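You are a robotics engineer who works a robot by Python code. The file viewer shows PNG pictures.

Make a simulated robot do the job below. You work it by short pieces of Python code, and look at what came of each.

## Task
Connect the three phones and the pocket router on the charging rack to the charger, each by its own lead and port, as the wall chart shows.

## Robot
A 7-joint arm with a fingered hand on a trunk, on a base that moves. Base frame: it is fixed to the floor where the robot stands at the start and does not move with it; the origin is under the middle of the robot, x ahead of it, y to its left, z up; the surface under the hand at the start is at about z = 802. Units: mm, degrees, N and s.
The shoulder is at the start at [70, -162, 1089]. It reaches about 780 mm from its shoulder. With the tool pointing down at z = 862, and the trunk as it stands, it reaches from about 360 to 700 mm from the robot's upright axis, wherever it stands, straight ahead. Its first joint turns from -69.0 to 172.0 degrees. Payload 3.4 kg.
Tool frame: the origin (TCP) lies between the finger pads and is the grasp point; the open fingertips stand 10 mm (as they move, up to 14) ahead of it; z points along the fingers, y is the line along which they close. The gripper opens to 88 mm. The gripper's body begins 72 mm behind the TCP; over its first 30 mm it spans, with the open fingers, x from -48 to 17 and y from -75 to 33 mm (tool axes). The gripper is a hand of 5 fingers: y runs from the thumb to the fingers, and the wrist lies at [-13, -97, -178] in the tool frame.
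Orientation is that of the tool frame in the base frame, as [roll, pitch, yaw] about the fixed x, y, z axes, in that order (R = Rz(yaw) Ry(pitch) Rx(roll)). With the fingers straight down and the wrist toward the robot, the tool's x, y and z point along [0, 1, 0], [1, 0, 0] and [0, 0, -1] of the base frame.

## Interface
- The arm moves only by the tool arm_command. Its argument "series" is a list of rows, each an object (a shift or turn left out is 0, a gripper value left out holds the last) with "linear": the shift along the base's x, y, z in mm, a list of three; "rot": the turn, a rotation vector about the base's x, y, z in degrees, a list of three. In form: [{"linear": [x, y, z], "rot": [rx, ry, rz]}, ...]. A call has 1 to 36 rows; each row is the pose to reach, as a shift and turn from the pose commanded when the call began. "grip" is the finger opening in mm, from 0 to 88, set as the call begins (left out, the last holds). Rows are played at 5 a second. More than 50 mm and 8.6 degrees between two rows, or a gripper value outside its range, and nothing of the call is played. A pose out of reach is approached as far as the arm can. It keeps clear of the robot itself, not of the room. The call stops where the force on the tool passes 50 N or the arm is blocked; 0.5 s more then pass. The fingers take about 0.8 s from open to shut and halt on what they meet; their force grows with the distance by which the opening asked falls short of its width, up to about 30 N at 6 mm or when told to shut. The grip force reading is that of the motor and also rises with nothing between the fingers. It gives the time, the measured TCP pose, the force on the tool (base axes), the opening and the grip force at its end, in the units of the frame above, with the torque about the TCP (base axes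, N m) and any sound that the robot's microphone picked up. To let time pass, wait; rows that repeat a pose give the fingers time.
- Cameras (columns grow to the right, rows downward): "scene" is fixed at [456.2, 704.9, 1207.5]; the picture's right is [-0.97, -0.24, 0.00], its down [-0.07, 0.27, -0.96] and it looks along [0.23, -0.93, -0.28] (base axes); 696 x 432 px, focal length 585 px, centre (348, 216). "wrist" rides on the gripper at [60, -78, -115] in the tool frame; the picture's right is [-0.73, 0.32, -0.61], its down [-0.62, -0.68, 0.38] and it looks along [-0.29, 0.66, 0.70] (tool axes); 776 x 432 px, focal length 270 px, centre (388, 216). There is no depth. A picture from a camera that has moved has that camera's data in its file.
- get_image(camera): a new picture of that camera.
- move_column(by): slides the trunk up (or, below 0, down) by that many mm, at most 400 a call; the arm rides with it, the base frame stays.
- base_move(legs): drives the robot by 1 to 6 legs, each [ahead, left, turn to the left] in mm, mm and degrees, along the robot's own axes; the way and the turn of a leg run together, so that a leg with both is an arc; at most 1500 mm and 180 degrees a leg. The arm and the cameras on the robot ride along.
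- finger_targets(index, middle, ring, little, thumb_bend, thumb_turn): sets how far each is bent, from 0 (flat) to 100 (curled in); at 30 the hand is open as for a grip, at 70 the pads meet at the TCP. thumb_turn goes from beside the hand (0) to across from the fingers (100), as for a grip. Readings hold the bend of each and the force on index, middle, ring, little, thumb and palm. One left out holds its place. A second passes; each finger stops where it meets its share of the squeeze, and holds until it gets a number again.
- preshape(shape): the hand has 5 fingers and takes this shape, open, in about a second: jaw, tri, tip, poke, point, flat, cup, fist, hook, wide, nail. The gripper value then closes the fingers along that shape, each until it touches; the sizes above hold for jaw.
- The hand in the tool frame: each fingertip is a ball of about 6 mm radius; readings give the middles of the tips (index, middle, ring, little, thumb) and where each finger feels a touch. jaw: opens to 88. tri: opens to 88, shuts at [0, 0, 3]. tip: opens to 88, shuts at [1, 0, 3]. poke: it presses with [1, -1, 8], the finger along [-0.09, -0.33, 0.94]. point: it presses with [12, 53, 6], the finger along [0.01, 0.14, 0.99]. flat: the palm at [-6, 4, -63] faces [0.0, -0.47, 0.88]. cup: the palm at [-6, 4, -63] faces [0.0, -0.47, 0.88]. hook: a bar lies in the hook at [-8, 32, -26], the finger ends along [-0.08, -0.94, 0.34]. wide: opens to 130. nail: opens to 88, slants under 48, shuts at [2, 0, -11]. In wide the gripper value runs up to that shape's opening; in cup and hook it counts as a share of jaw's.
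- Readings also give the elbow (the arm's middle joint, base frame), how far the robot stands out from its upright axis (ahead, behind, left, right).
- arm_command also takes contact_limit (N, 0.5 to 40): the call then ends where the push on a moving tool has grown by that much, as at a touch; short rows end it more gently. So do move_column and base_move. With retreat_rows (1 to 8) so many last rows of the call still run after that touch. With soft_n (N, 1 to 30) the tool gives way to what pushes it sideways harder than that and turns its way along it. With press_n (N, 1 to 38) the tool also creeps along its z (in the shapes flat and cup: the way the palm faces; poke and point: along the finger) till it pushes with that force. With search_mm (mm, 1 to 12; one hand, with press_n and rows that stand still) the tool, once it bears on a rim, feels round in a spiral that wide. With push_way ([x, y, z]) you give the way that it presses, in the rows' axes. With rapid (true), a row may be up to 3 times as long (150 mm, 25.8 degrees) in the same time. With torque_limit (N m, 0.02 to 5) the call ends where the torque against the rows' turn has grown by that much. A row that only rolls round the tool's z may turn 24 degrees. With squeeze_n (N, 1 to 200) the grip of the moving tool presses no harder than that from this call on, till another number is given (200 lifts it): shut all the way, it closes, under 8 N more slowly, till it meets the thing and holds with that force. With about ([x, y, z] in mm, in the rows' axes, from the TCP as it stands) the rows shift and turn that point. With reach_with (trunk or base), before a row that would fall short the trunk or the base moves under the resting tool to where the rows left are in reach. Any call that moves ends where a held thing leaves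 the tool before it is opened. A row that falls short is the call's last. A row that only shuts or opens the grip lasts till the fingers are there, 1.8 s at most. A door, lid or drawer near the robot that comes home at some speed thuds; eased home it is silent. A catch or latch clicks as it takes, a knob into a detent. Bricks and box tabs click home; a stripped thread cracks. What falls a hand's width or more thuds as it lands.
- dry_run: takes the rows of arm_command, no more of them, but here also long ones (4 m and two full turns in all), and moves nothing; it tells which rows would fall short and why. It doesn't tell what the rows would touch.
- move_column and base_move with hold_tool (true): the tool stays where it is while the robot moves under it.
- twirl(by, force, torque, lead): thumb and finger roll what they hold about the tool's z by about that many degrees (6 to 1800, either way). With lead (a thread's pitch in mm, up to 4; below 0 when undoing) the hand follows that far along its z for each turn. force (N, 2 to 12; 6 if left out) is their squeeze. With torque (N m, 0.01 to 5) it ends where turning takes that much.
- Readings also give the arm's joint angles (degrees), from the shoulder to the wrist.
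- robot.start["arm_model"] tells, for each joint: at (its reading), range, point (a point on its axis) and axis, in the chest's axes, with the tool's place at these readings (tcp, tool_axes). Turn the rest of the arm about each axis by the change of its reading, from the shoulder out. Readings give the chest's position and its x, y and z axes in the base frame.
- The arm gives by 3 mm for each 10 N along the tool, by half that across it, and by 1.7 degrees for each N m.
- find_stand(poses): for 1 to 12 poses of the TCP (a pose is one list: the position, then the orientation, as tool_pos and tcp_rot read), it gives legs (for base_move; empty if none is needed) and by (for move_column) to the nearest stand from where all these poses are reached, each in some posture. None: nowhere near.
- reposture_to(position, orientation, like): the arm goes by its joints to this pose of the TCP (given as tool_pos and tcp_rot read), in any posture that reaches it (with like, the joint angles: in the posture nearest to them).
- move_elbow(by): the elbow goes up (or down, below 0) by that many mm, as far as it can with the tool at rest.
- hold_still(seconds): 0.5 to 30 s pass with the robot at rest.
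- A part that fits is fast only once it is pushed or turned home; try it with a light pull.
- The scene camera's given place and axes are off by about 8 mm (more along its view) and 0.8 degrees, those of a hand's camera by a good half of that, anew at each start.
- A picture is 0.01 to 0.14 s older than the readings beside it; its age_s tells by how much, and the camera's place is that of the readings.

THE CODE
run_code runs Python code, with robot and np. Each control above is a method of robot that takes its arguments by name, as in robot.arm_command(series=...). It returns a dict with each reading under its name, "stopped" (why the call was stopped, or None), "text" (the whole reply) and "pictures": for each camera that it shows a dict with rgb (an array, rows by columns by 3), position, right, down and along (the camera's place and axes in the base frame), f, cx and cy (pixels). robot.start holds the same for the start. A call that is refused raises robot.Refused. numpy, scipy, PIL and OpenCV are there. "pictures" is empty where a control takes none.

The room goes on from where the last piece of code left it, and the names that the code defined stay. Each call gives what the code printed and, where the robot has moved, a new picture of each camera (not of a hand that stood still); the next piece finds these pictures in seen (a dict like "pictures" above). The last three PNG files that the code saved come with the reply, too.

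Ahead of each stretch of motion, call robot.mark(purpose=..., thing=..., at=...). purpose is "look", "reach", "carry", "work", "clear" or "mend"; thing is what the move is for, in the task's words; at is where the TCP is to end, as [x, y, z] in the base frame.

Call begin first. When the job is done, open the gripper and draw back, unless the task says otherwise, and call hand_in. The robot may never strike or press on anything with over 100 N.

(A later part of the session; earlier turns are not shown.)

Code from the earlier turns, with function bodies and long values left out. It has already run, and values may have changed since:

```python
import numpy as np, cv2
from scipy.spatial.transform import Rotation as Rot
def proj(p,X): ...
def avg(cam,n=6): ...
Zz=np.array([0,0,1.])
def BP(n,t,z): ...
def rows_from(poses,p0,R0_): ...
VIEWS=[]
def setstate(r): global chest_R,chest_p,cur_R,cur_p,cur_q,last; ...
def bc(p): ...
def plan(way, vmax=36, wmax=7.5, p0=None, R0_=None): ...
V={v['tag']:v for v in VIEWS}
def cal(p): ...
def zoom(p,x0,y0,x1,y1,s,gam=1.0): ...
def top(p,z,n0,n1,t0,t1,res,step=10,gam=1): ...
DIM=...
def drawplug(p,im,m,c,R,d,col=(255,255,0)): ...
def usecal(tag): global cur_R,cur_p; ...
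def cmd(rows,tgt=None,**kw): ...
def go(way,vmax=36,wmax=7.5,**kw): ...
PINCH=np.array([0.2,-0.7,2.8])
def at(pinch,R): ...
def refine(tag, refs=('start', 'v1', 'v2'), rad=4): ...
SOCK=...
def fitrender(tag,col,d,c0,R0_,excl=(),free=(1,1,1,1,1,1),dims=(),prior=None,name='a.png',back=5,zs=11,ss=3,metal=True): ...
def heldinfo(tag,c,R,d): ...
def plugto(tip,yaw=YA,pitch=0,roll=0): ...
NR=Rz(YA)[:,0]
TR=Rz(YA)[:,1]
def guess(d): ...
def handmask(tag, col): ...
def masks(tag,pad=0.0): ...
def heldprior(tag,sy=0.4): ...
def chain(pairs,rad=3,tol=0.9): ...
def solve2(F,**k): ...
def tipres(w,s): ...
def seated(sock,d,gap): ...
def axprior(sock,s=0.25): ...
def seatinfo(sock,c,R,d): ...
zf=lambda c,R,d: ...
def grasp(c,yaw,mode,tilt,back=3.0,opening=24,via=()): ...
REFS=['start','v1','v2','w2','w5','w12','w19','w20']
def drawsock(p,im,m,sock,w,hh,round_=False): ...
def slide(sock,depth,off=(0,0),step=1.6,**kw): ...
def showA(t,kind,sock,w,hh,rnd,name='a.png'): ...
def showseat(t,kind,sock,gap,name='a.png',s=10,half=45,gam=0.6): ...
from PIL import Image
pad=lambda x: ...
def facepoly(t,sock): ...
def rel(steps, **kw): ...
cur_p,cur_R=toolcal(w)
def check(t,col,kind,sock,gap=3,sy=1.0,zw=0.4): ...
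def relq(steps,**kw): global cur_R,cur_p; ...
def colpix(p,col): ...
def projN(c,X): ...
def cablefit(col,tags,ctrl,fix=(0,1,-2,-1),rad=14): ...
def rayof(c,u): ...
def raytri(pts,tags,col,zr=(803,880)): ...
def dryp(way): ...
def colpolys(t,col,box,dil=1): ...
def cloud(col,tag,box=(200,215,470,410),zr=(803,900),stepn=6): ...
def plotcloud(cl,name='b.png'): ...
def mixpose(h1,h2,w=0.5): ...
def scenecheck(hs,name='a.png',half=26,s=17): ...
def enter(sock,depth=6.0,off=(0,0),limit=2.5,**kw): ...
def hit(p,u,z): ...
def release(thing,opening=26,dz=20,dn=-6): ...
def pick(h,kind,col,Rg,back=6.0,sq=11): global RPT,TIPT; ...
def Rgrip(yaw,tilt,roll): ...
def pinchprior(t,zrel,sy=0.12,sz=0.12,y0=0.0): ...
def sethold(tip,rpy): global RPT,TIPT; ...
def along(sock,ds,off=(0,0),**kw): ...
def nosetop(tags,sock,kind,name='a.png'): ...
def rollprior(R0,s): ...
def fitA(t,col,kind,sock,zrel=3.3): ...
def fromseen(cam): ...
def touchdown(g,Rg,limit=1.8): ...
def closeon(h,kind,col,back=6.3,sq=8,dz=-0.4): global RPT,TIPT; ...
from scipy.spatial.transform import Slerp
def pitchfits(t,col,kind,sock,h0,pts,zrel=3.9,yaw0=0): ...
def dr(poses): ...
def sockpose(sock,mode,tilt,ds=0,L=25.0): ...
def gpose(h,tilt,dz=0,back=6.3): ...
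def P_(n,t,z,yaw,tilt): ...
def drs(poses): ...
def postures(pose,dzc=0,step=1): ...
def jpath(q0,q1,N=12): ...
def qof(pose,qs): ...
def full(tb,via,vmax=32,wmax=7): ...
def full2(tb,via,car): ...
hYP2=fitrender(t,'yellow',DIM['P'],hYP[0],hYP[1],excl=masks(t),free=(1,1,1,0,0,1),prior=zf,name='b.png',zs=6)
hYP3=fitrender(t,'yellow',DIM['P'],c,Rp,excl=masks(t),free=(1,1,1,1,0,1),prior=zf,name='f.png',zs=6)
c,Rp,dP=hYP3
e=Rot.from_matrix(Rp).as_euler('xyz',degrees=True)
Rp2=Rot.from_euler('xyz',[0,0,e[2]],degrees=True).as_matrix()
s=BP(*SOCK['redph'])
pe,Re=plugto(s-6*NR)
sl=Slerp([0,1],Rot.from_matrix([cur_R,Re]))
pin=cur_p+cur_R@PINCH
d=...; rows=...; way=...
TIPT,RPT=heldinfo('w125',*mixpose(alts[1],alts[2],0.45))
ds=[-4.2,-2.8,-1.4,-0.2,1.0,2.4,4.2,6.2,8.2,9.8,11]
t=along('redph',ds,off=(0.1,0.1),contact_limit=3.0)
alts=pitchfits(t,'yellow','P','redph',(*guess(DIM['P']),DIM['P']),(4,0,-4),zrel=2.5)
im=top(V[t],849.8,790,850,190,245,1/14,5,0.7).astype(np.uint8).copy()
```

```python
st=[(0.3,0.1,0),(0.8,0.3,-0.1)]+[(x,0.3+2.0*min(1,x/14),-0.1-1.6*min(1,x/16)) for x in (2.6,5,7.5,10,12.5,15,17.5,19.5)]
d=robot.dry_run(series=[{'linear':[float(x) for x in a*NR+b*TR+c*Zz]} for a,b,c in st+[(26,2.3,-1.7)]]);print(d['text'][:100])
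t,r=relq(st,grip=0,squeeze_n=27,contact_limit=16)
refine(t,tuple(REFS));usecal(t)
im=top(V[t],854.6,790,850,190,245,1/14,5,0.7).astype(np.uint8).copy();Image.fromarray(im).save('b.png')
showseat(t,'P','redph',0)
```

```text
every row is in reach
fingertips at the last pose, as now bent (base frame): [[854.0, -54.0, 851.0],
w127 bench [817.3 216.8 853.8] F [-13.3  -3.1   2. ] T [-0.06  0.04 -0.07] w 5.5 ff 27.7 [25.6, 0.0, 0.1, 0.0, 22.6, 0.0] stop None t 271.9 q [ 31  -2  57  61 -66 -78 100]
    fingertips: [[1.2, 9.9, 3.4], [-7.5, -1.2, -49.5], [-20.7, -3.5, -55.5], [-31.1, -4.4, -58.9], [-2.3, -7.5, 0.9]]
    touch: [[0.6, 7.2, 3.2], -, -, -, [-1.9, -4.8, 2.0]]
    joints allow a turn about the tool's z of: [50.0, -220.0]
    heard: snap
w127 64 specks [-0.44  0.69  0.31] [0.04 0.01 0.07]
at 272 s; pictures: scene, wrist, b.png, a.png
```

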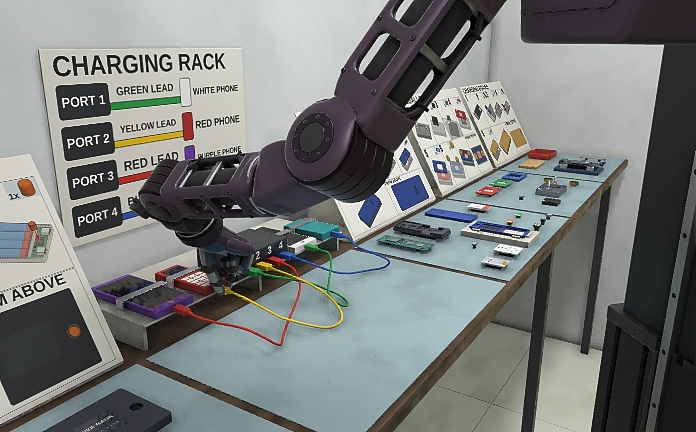

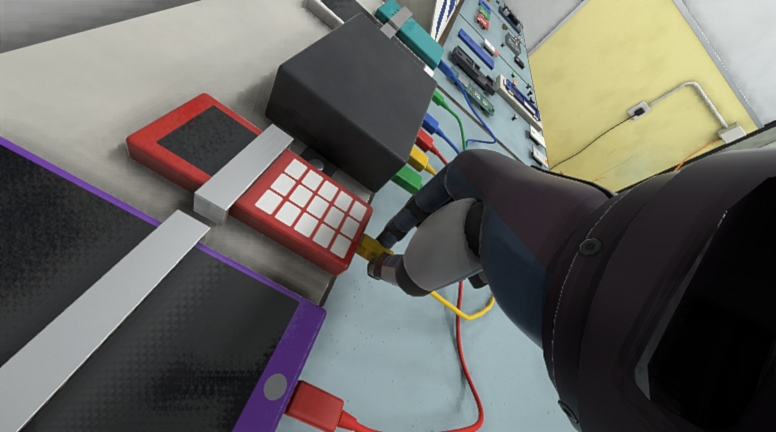

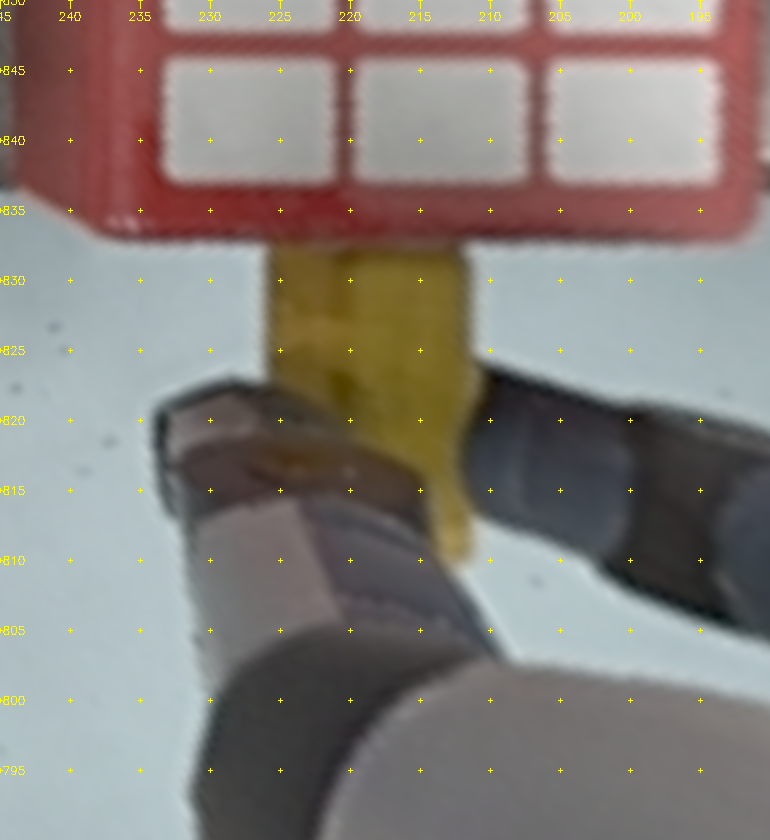

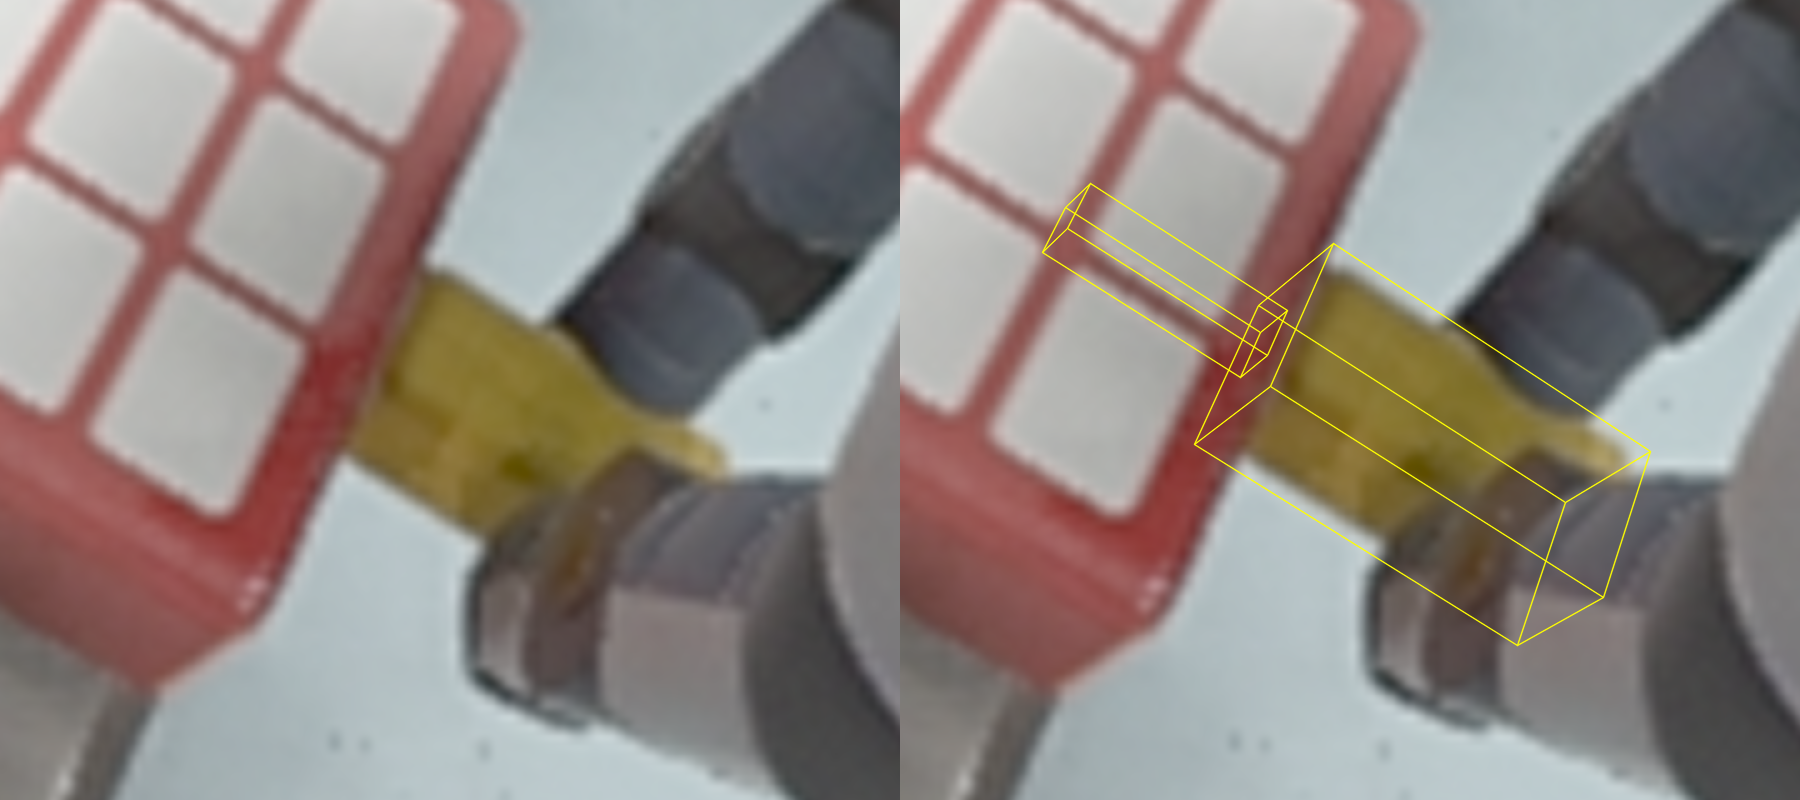

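```python
t,r=relq([(-4,-0.5,0.3),(-8,-1.0,0.6),(-10.3,-1.3,0.8),(-11.3,-1.4,0.8)])
fn=bc(np.array(r['ft_force']))[0]
if fn<1.2:
    d=min(3.0,(2.4-fn)*0.55)
    t,r=relq([(-d/2,-0.1,0),(-d,-0.2,0)])
refine(t,tuple(REFS));usecal(t)
im=top(V[t],854.6,790,850,190,245,1/14,5,0.7).astype(np.uint8).copy();Image.fromarray(im).save('b.png')
pin=cur_p+cur_R@PINCH
for end in((720,205,960),(700,190,960),(730,215,950)):
    way=[at(pin+24*Zz-6*NR,cur_R),at(BP(*end),Rgrip(-5,10,0))]
    print(end,robot.dry_run(series=plan(way,vmax=25))['text'].split('fingertips')[0][:200])
```

```text
w128 bench [813.7 217.3 854.6] F [ 2.9 -1.4 -1. ] T [-0.01  0.01  0.04] w 5.5 ff 26.9 [24.7, 0.0, 0.0, 0.1, 23.0, 0.0] stop None t 273.0 q [ 28  -2  54  65 -62 -80 100]
    fingertips: [[1.2, 9.9, 3.4], [-7.5, -1.2, -49.5], [-20.7, -3.5, -55.5], [-31.1, -4.4, -58.9], [0.5, -8.4, 1.9]]
    touch: [[0.8, 7.0, 2.5], -, -, -, [1.5, -4.3, 2.2]]
    joints allow a turn about the tool's z of: [60.0, -230.0]
w128 58 specks [-0.28  0.74  0.02] [ 0.04 -0.01  0.04]
(720, 205, 960) every row is in reach

(700, 190, 960) every row is in reach

(730, 215, 950) every row is in reach
at 273 s; pictures: scene, wrist, b.png
```

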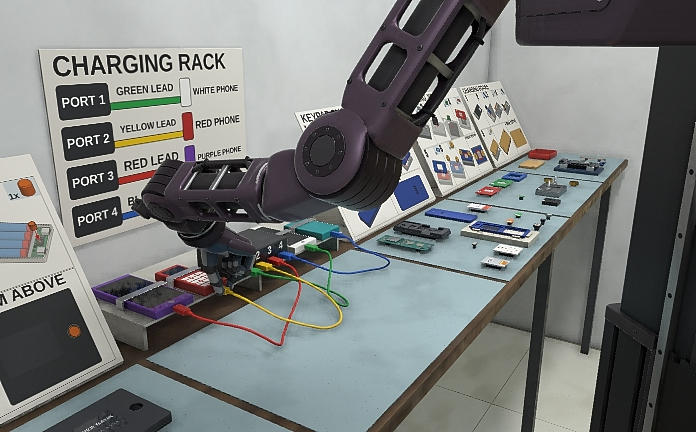

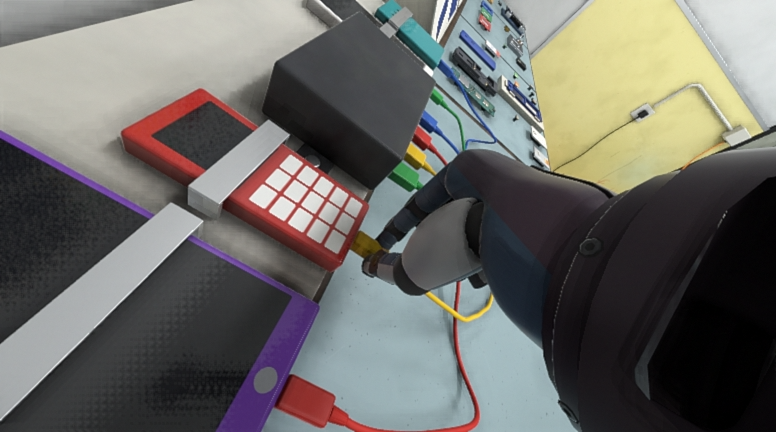

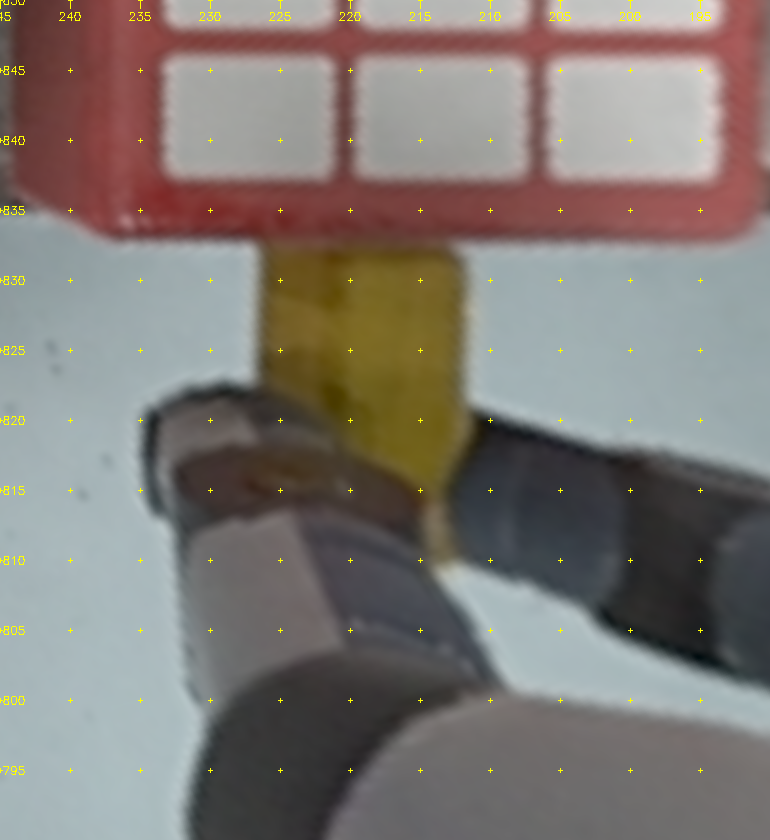

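```python
pin=cur_p+cur_R@PINCH
up=at(pin+26*Zz-8*NR,cur_R);end=at(BP(705,200,965),Rgrip(-5,10,0))
robot.mark(purpose='clear',thing='yellow lead, barrel plug in the red phone',at=[float(x) for x in end[0]])
a=at(pin+1.6*NR-0.5*TR,cur_R)
r=cmd(rows_from([a,a],cur_p,cur_R)+plan([at(pin+0.5*NR-0.5*TR+8*Zz,cur_R),up],vmax=12),up,grip=24)
t1=VIEWS[-1]['tag'];refine(t1,tuple(REFS));usecal(t1)
r=go([at(BP(775,212,920),Rgrip(-16,8,0)),end],vmax=28,grip=70)
t2=VIEWS[-1]['tag'];refine(t2,tuple(REFS));usecal(t2)
im=top(V[t1],854,795,850,130,320,1/10,5,0.7).astype(np.uint8).copy();Image.fromarray(im).save('a.png')
V['sc']=avg('scene',10);V['sc']['tag']='sc'
im,m=zoom(V['sc'],85,205,400,365,6,0.8);Image.fromarray(im).save('b.png')
im=np.clip(V[t2]['rgb'],0,255).astype(np.uint8)
Image.fromarray(cv2.resize(im,None,fx=2.4,fy=2.4,interpolation=cv2.INTER_CUBIC)).save('c.png')
```

```text
w129 err [-2.4 -0.6 -0.6] [ 0.1  0.1 -0. ] bench [803.1 217.6 879.9] F [-0.4 -0.2  0. ] T [ 0.01 -0.01  0.02] w 25.4 ff 0.0 [0.1, 0.0, 0.0, 0.0, 0.0, 0.0] stop None t 274.6 q [ 29  -6  57  74 -65 -81  93]
    fingertips: [[0.4, 17.9, 4.1], [-7.2, -4.0, -39.8], [-21.4, -6.3, -46.2], [-30.4, -6.9, -53.3], [-0.4, -19.5, 1.9]]
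    joints allow a turn about the tool's z of: [100.0, -310.0]
w129 109 specks [1.45 0.42 0.24] [-0.   -0.06  0.01]
w130 err [-1.8 -1.7  1.4] [ 0.   0.  -0.2] bench [702.7 197.5 969.1] F [ 0.5 -0.8  0. ] T [-0.03  0.01 -0.04] w 70.0 ff 0.1 [0.1, 0.0, 0.0, 0.1, 0.1, 0.0] stop None t 277.7 q [ 79 -24 130 124 -45 -23   5]
    fingertips: [[-0.2, 40.8, 3.9], [-7.2, -4.0, -39.8], [-21.0, -5.5, -46.3], [-31.0, -6.4, -51.7], [-0.4, -41.8, 1.6]]
    joints allow a turn about the tool's z of: [10.0, 0.0]
w130 218 specks [0.37 1.22 0.8 ] [ 0.02 -0.01  0.03]
at 278 s; pictures: scene, wrist, a.png, b.png, c.png
```

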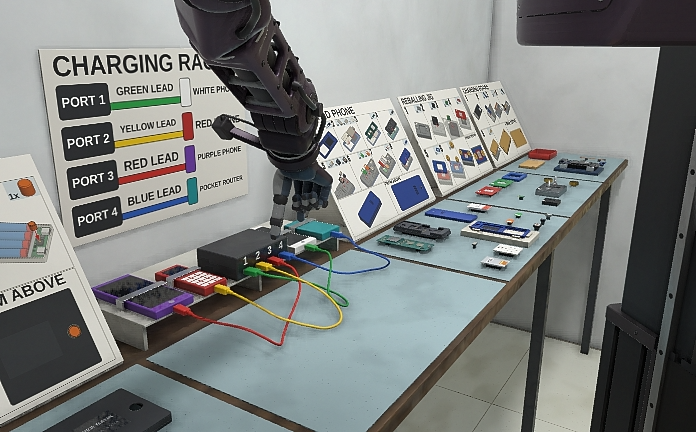

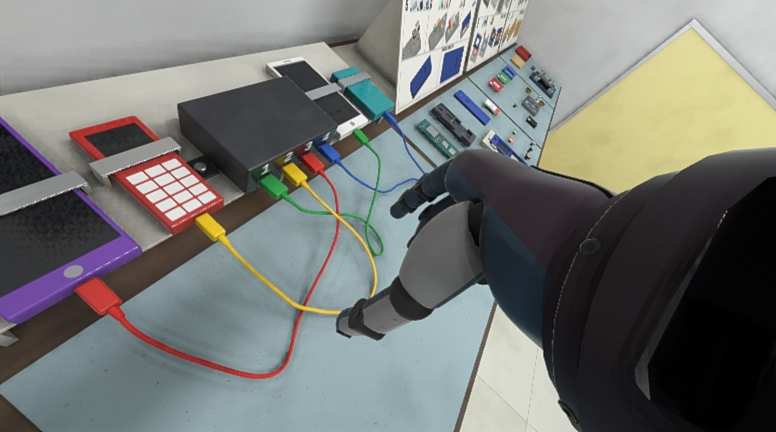

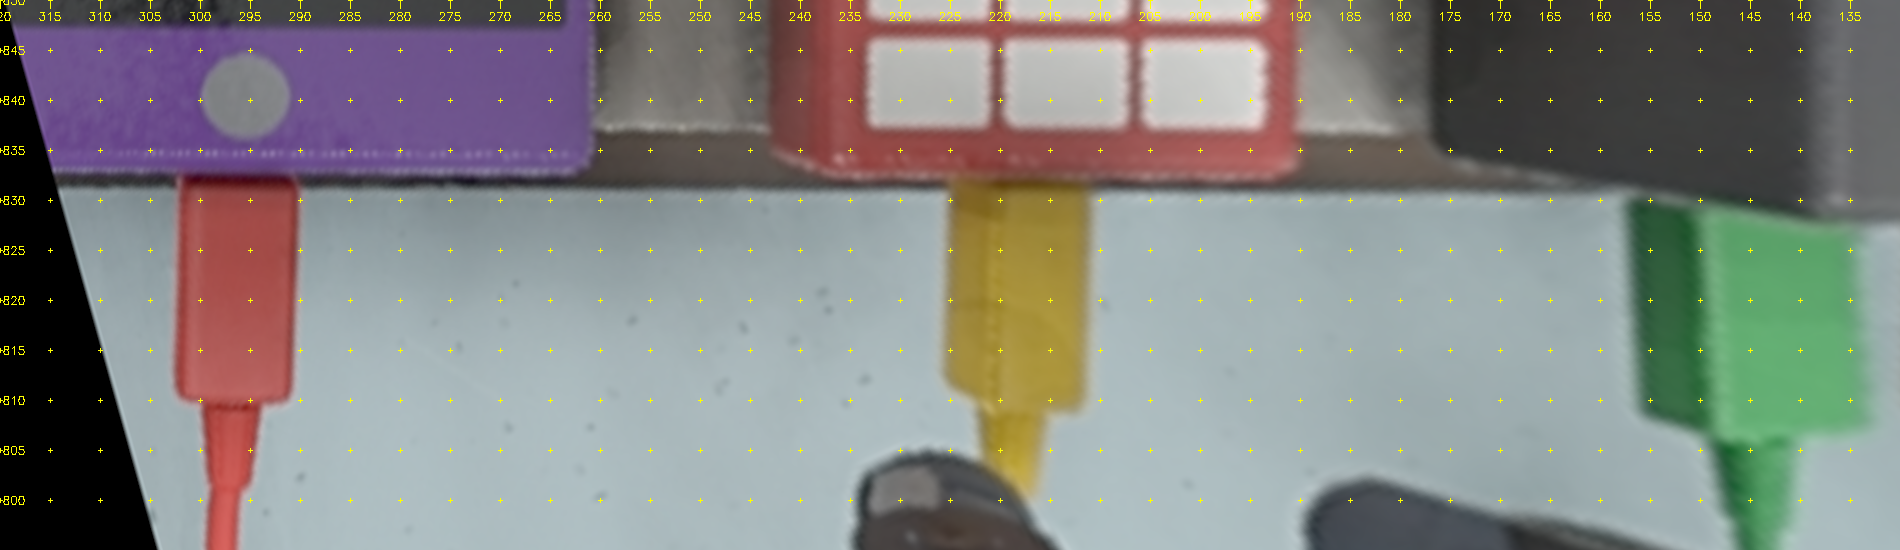

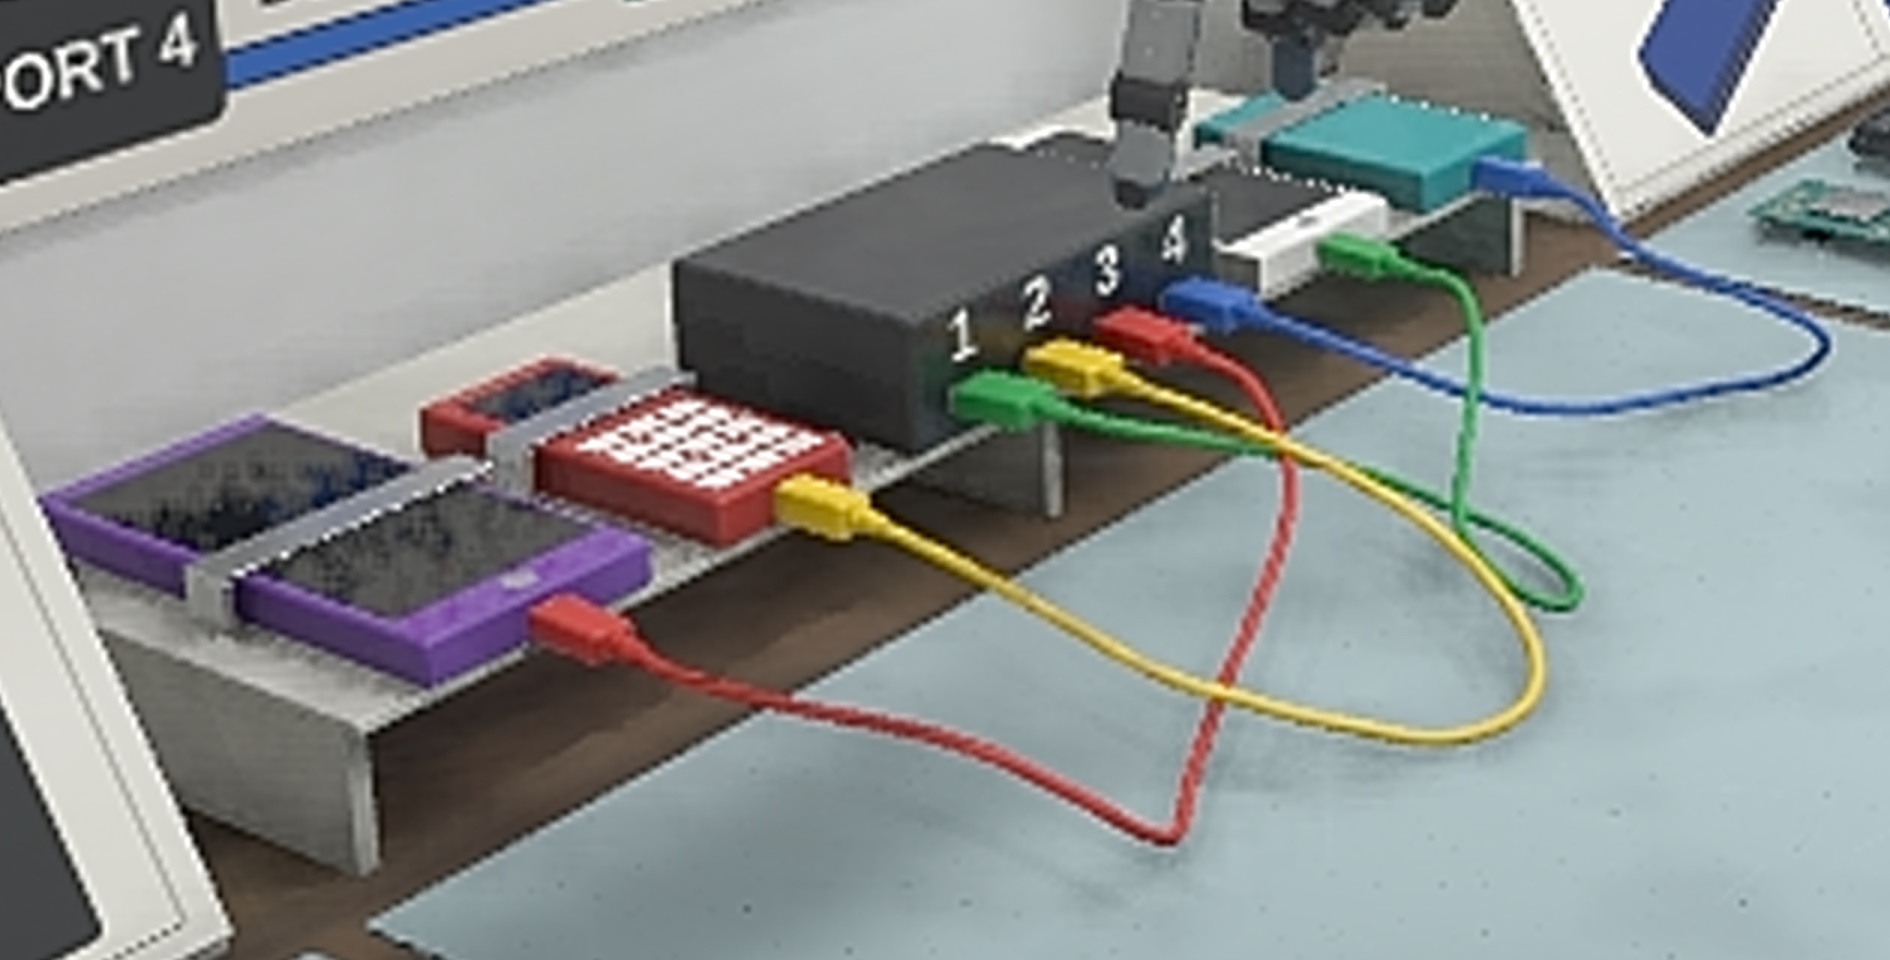

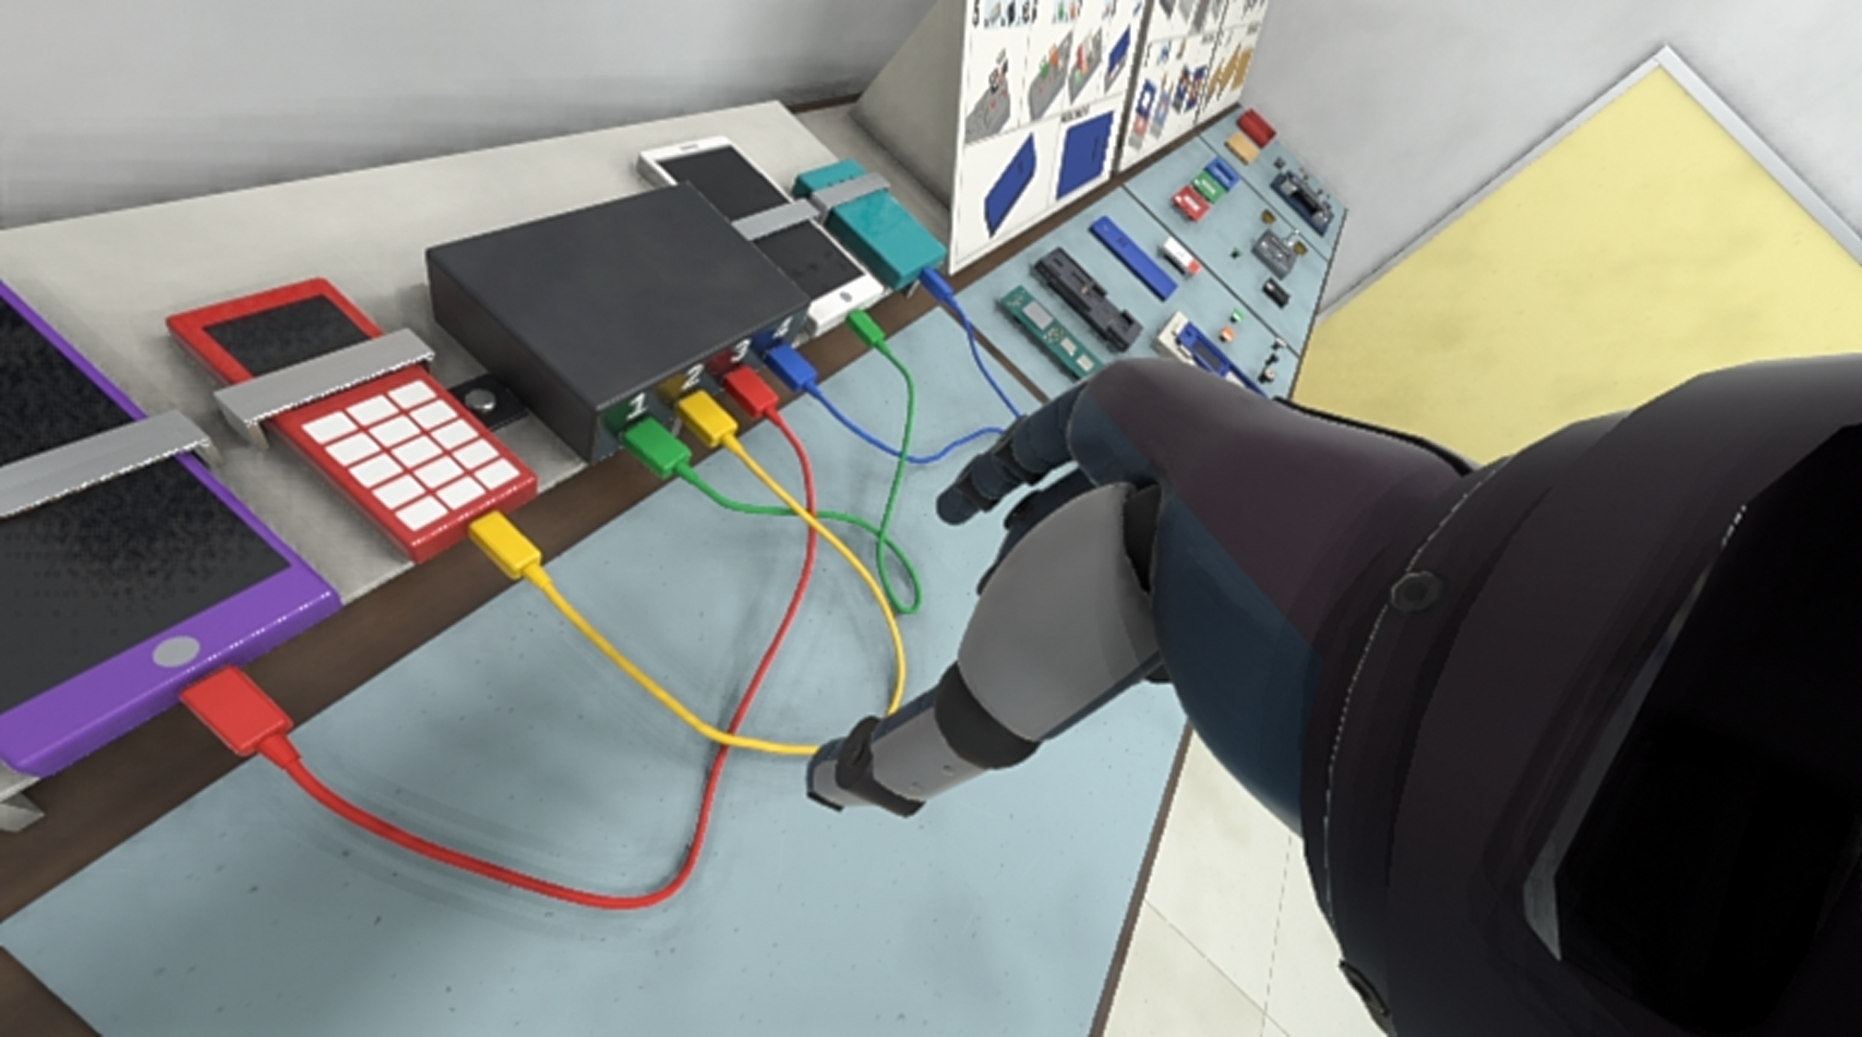

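```python
ims=[]
for sock,kind in(('purple','C'),('redph','P'),('p1','A'),('p2','A'),('p3','A'),('p4','A'),('white','C'),('router','B')):
    hs=seated(sock,DIM[kind],0);cc=cal(V[t2]);u=proj(cc,hs[0]).round();half=int(np.clip(22*270/np.linalg.norm(hs[0]-cc['position'])*1.15,16,40))
    im,m=zoom(V[t2],u[0]-half,u[1]-half,u[0]+half,u[1]+half,12,0.8);drawplug(V[t2],im,m,*hs);ims.append(cv2.resize(im,(470,470),interpolation=cv2.INTER_AREA))
Image.fromarray(np.vstack([np.hstack(ims[:4]),np.hstack(ims[4:])])).save('a.png')
a=np.asarray(robot.start['pictures']['scene']['rgb']).astype(np.uint8);b=np.clip(V['sc']['rgb'],0,255).astype(np.uint8)
Image.fromarray(cv2.resize(np.vstack([a[130:],b[130:]]),None,fx=2.4,fy=2.4,interpolation=cv2.INTER_CUBIC)).save('b.png')
print(last['text'])
```

```text
time: 277.7
tool_pos: [729.2, -25.8, 970.7]
tcp_rot: [-179.9, -9.9, -5.1]
ft_force: [0.2, -0.9, 0.0]
torque: [-0.02, 0.02, -0.04]
gripper_width: 70.0
finger_force: 0.1
shape: tip
bend: [38.0, 93.0, 95.0, 96.0, 38.0, 100.0]
finger forces: [0.1, 0.0, 0.0, 0.1, 0.1, 0.0]
fingertips: [[-0.2, 40.8, 3.9], [-7.2, -4.0, -39.8], [-21.0, -5.5, -46.3], [-31.0, -6.4, -51.7], [-0.4, -41.8, 1.6]]
joint angles: [78.8, -23.6, 130.5, 123.7, -44.8, -23.4, 5.3]
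elbow: [662.0, 292.8, 1285.3]
joints allow a turn about the tool's z of: [10.0, 0.0]
trunk travel left (down, up): [-846.0, 94.0]
robot x, y, heading: [319.4, 188.9, 26.8]
stands out: [425.0, 261.0, 261.0, 420.0]
chest position: [320.3, 185.4, 1358.7]
chest axes: [[0.8935, 0.4491, -0.0006], [-0.4491, 0.8935, 0.0014], [0.0012, -0.001, 1.0]]
at 278 s; pictures: a.png, b.png
```

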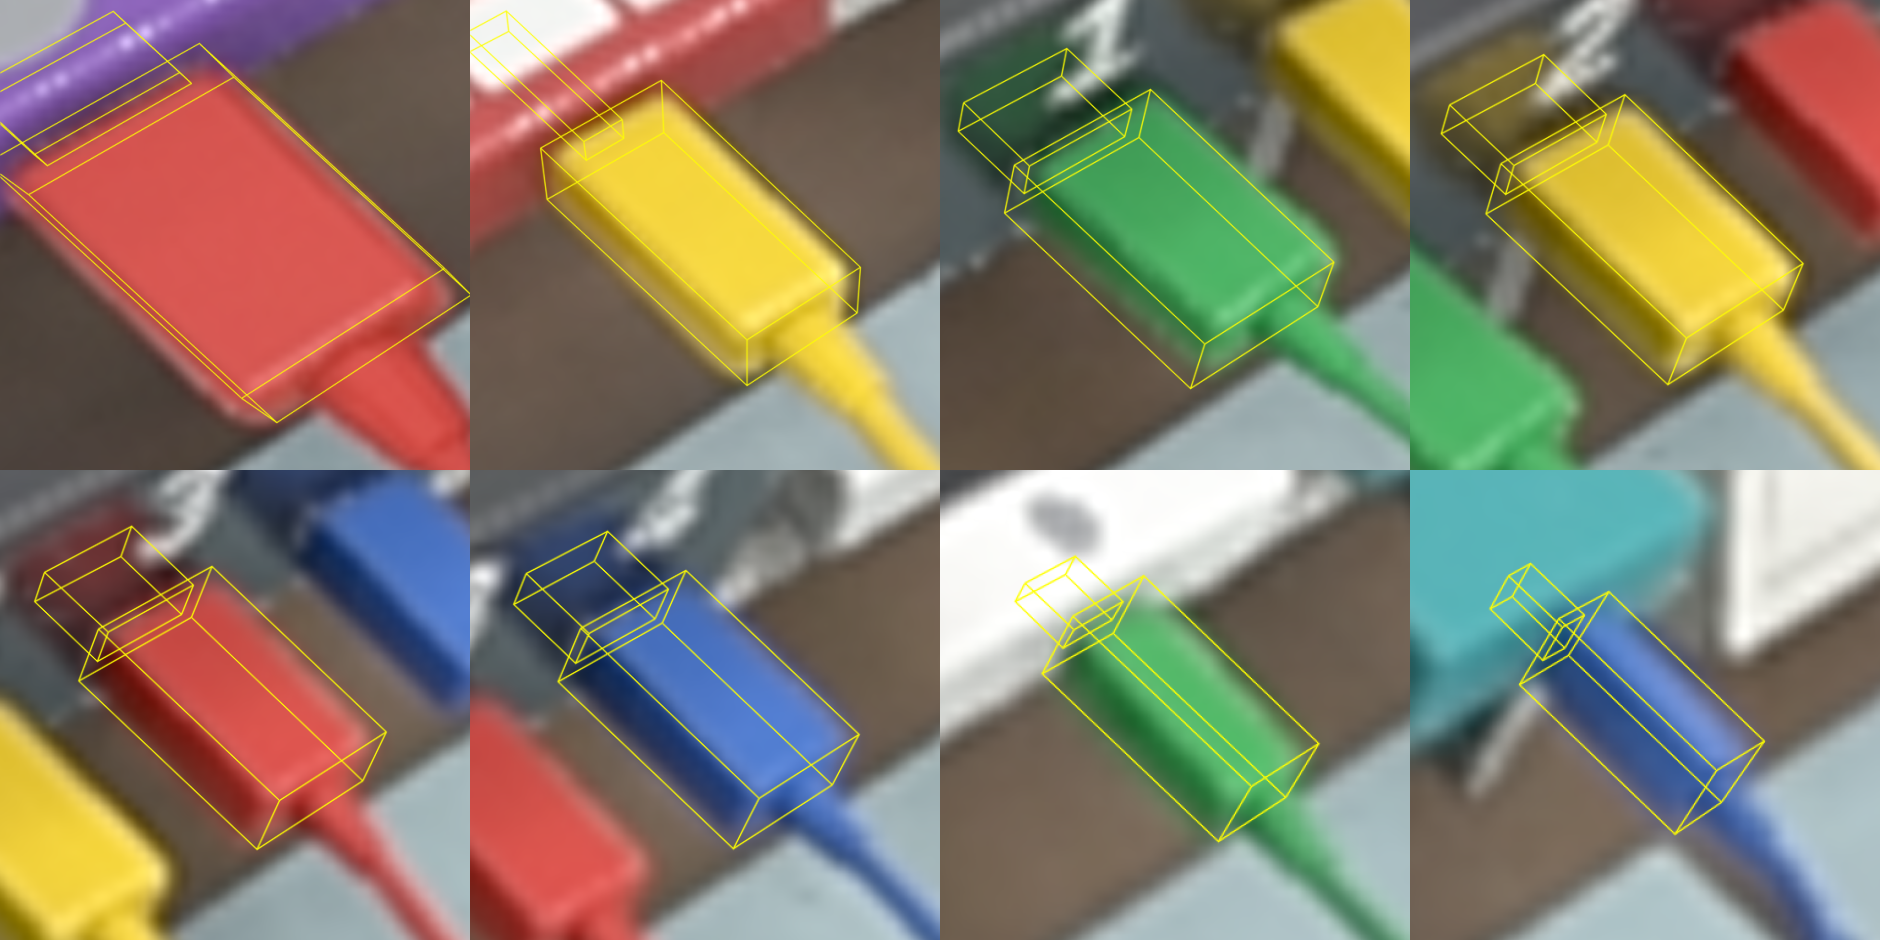

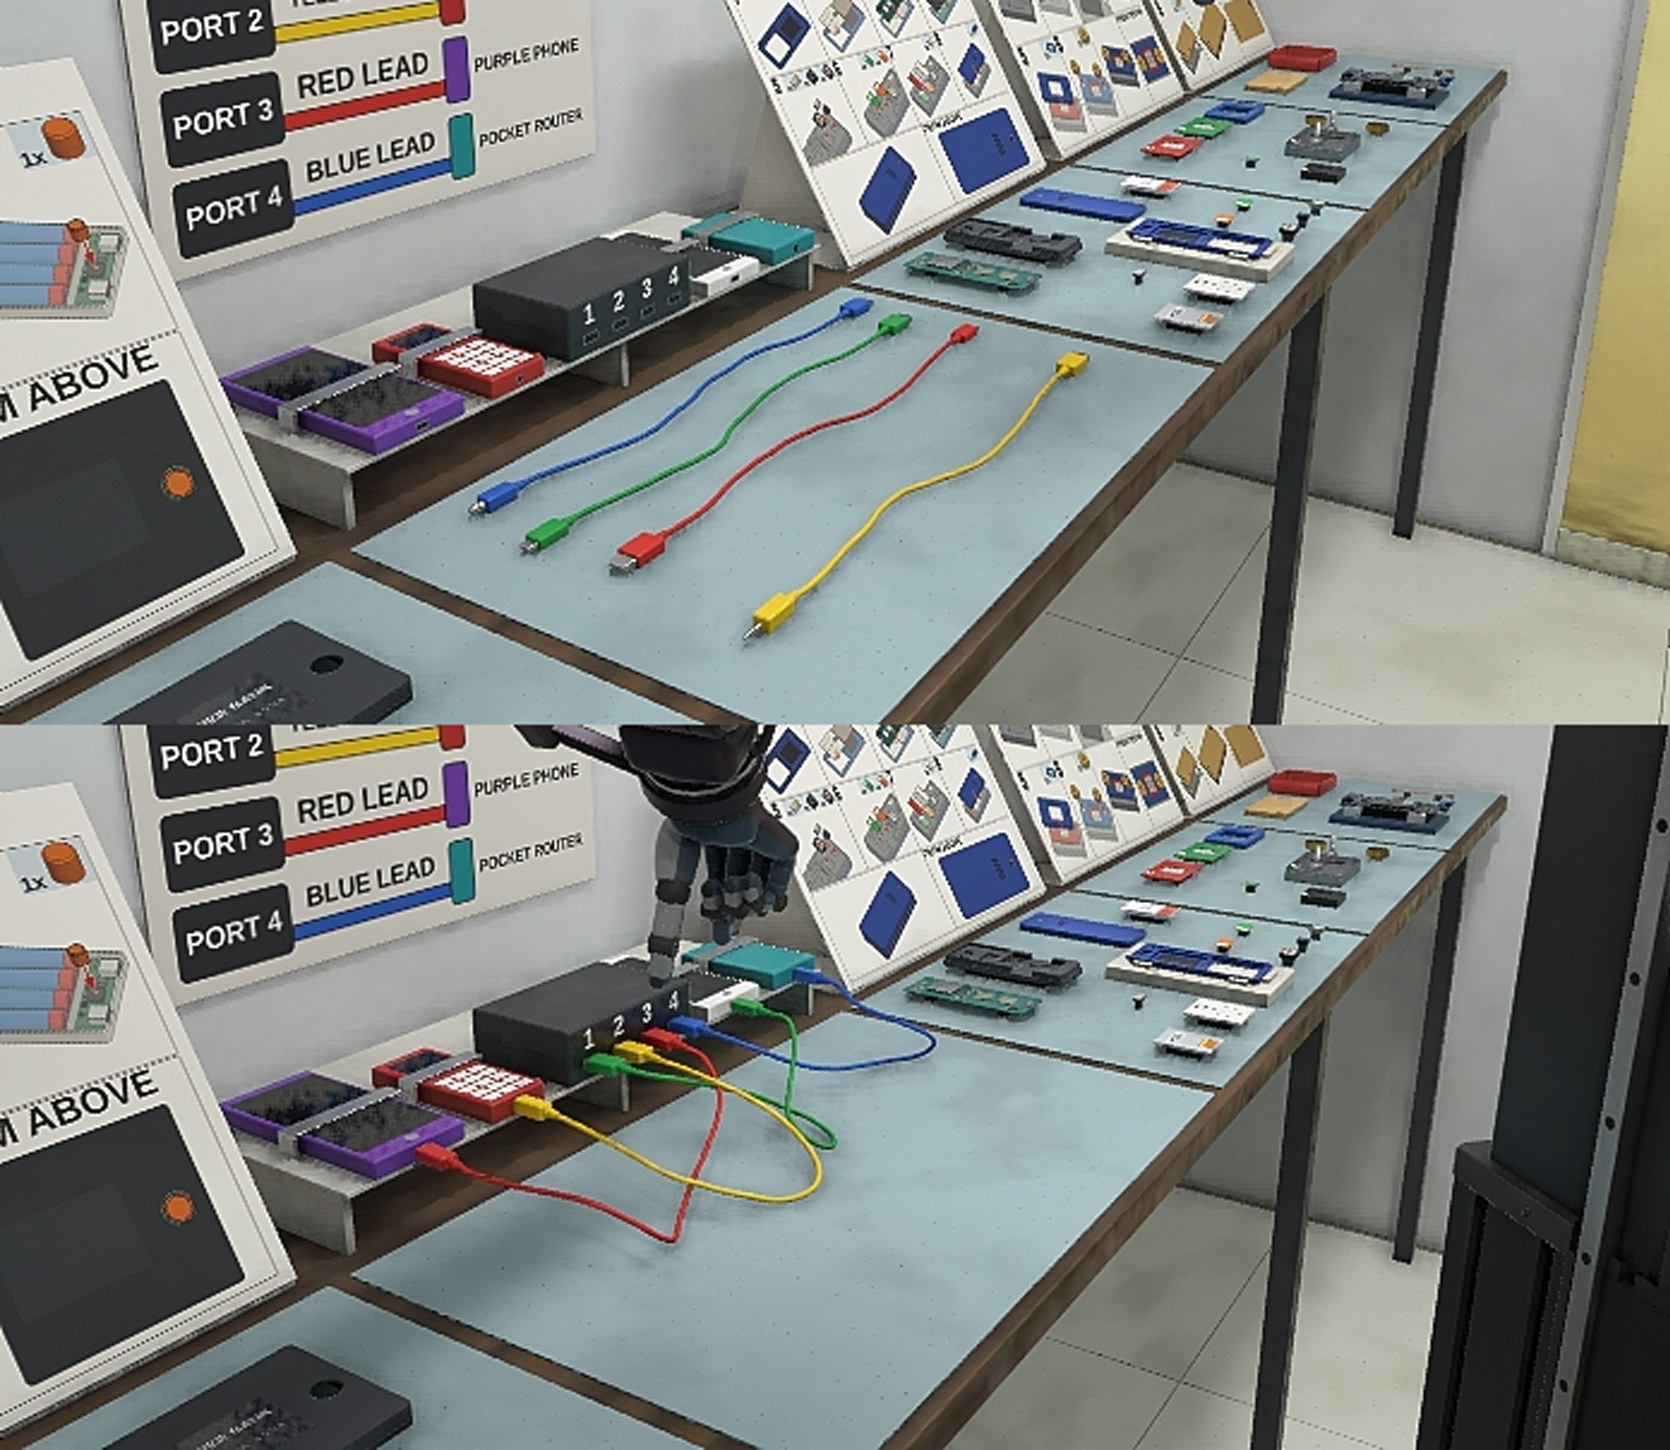

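Request:
hand_in()

```text
Handed in.
```

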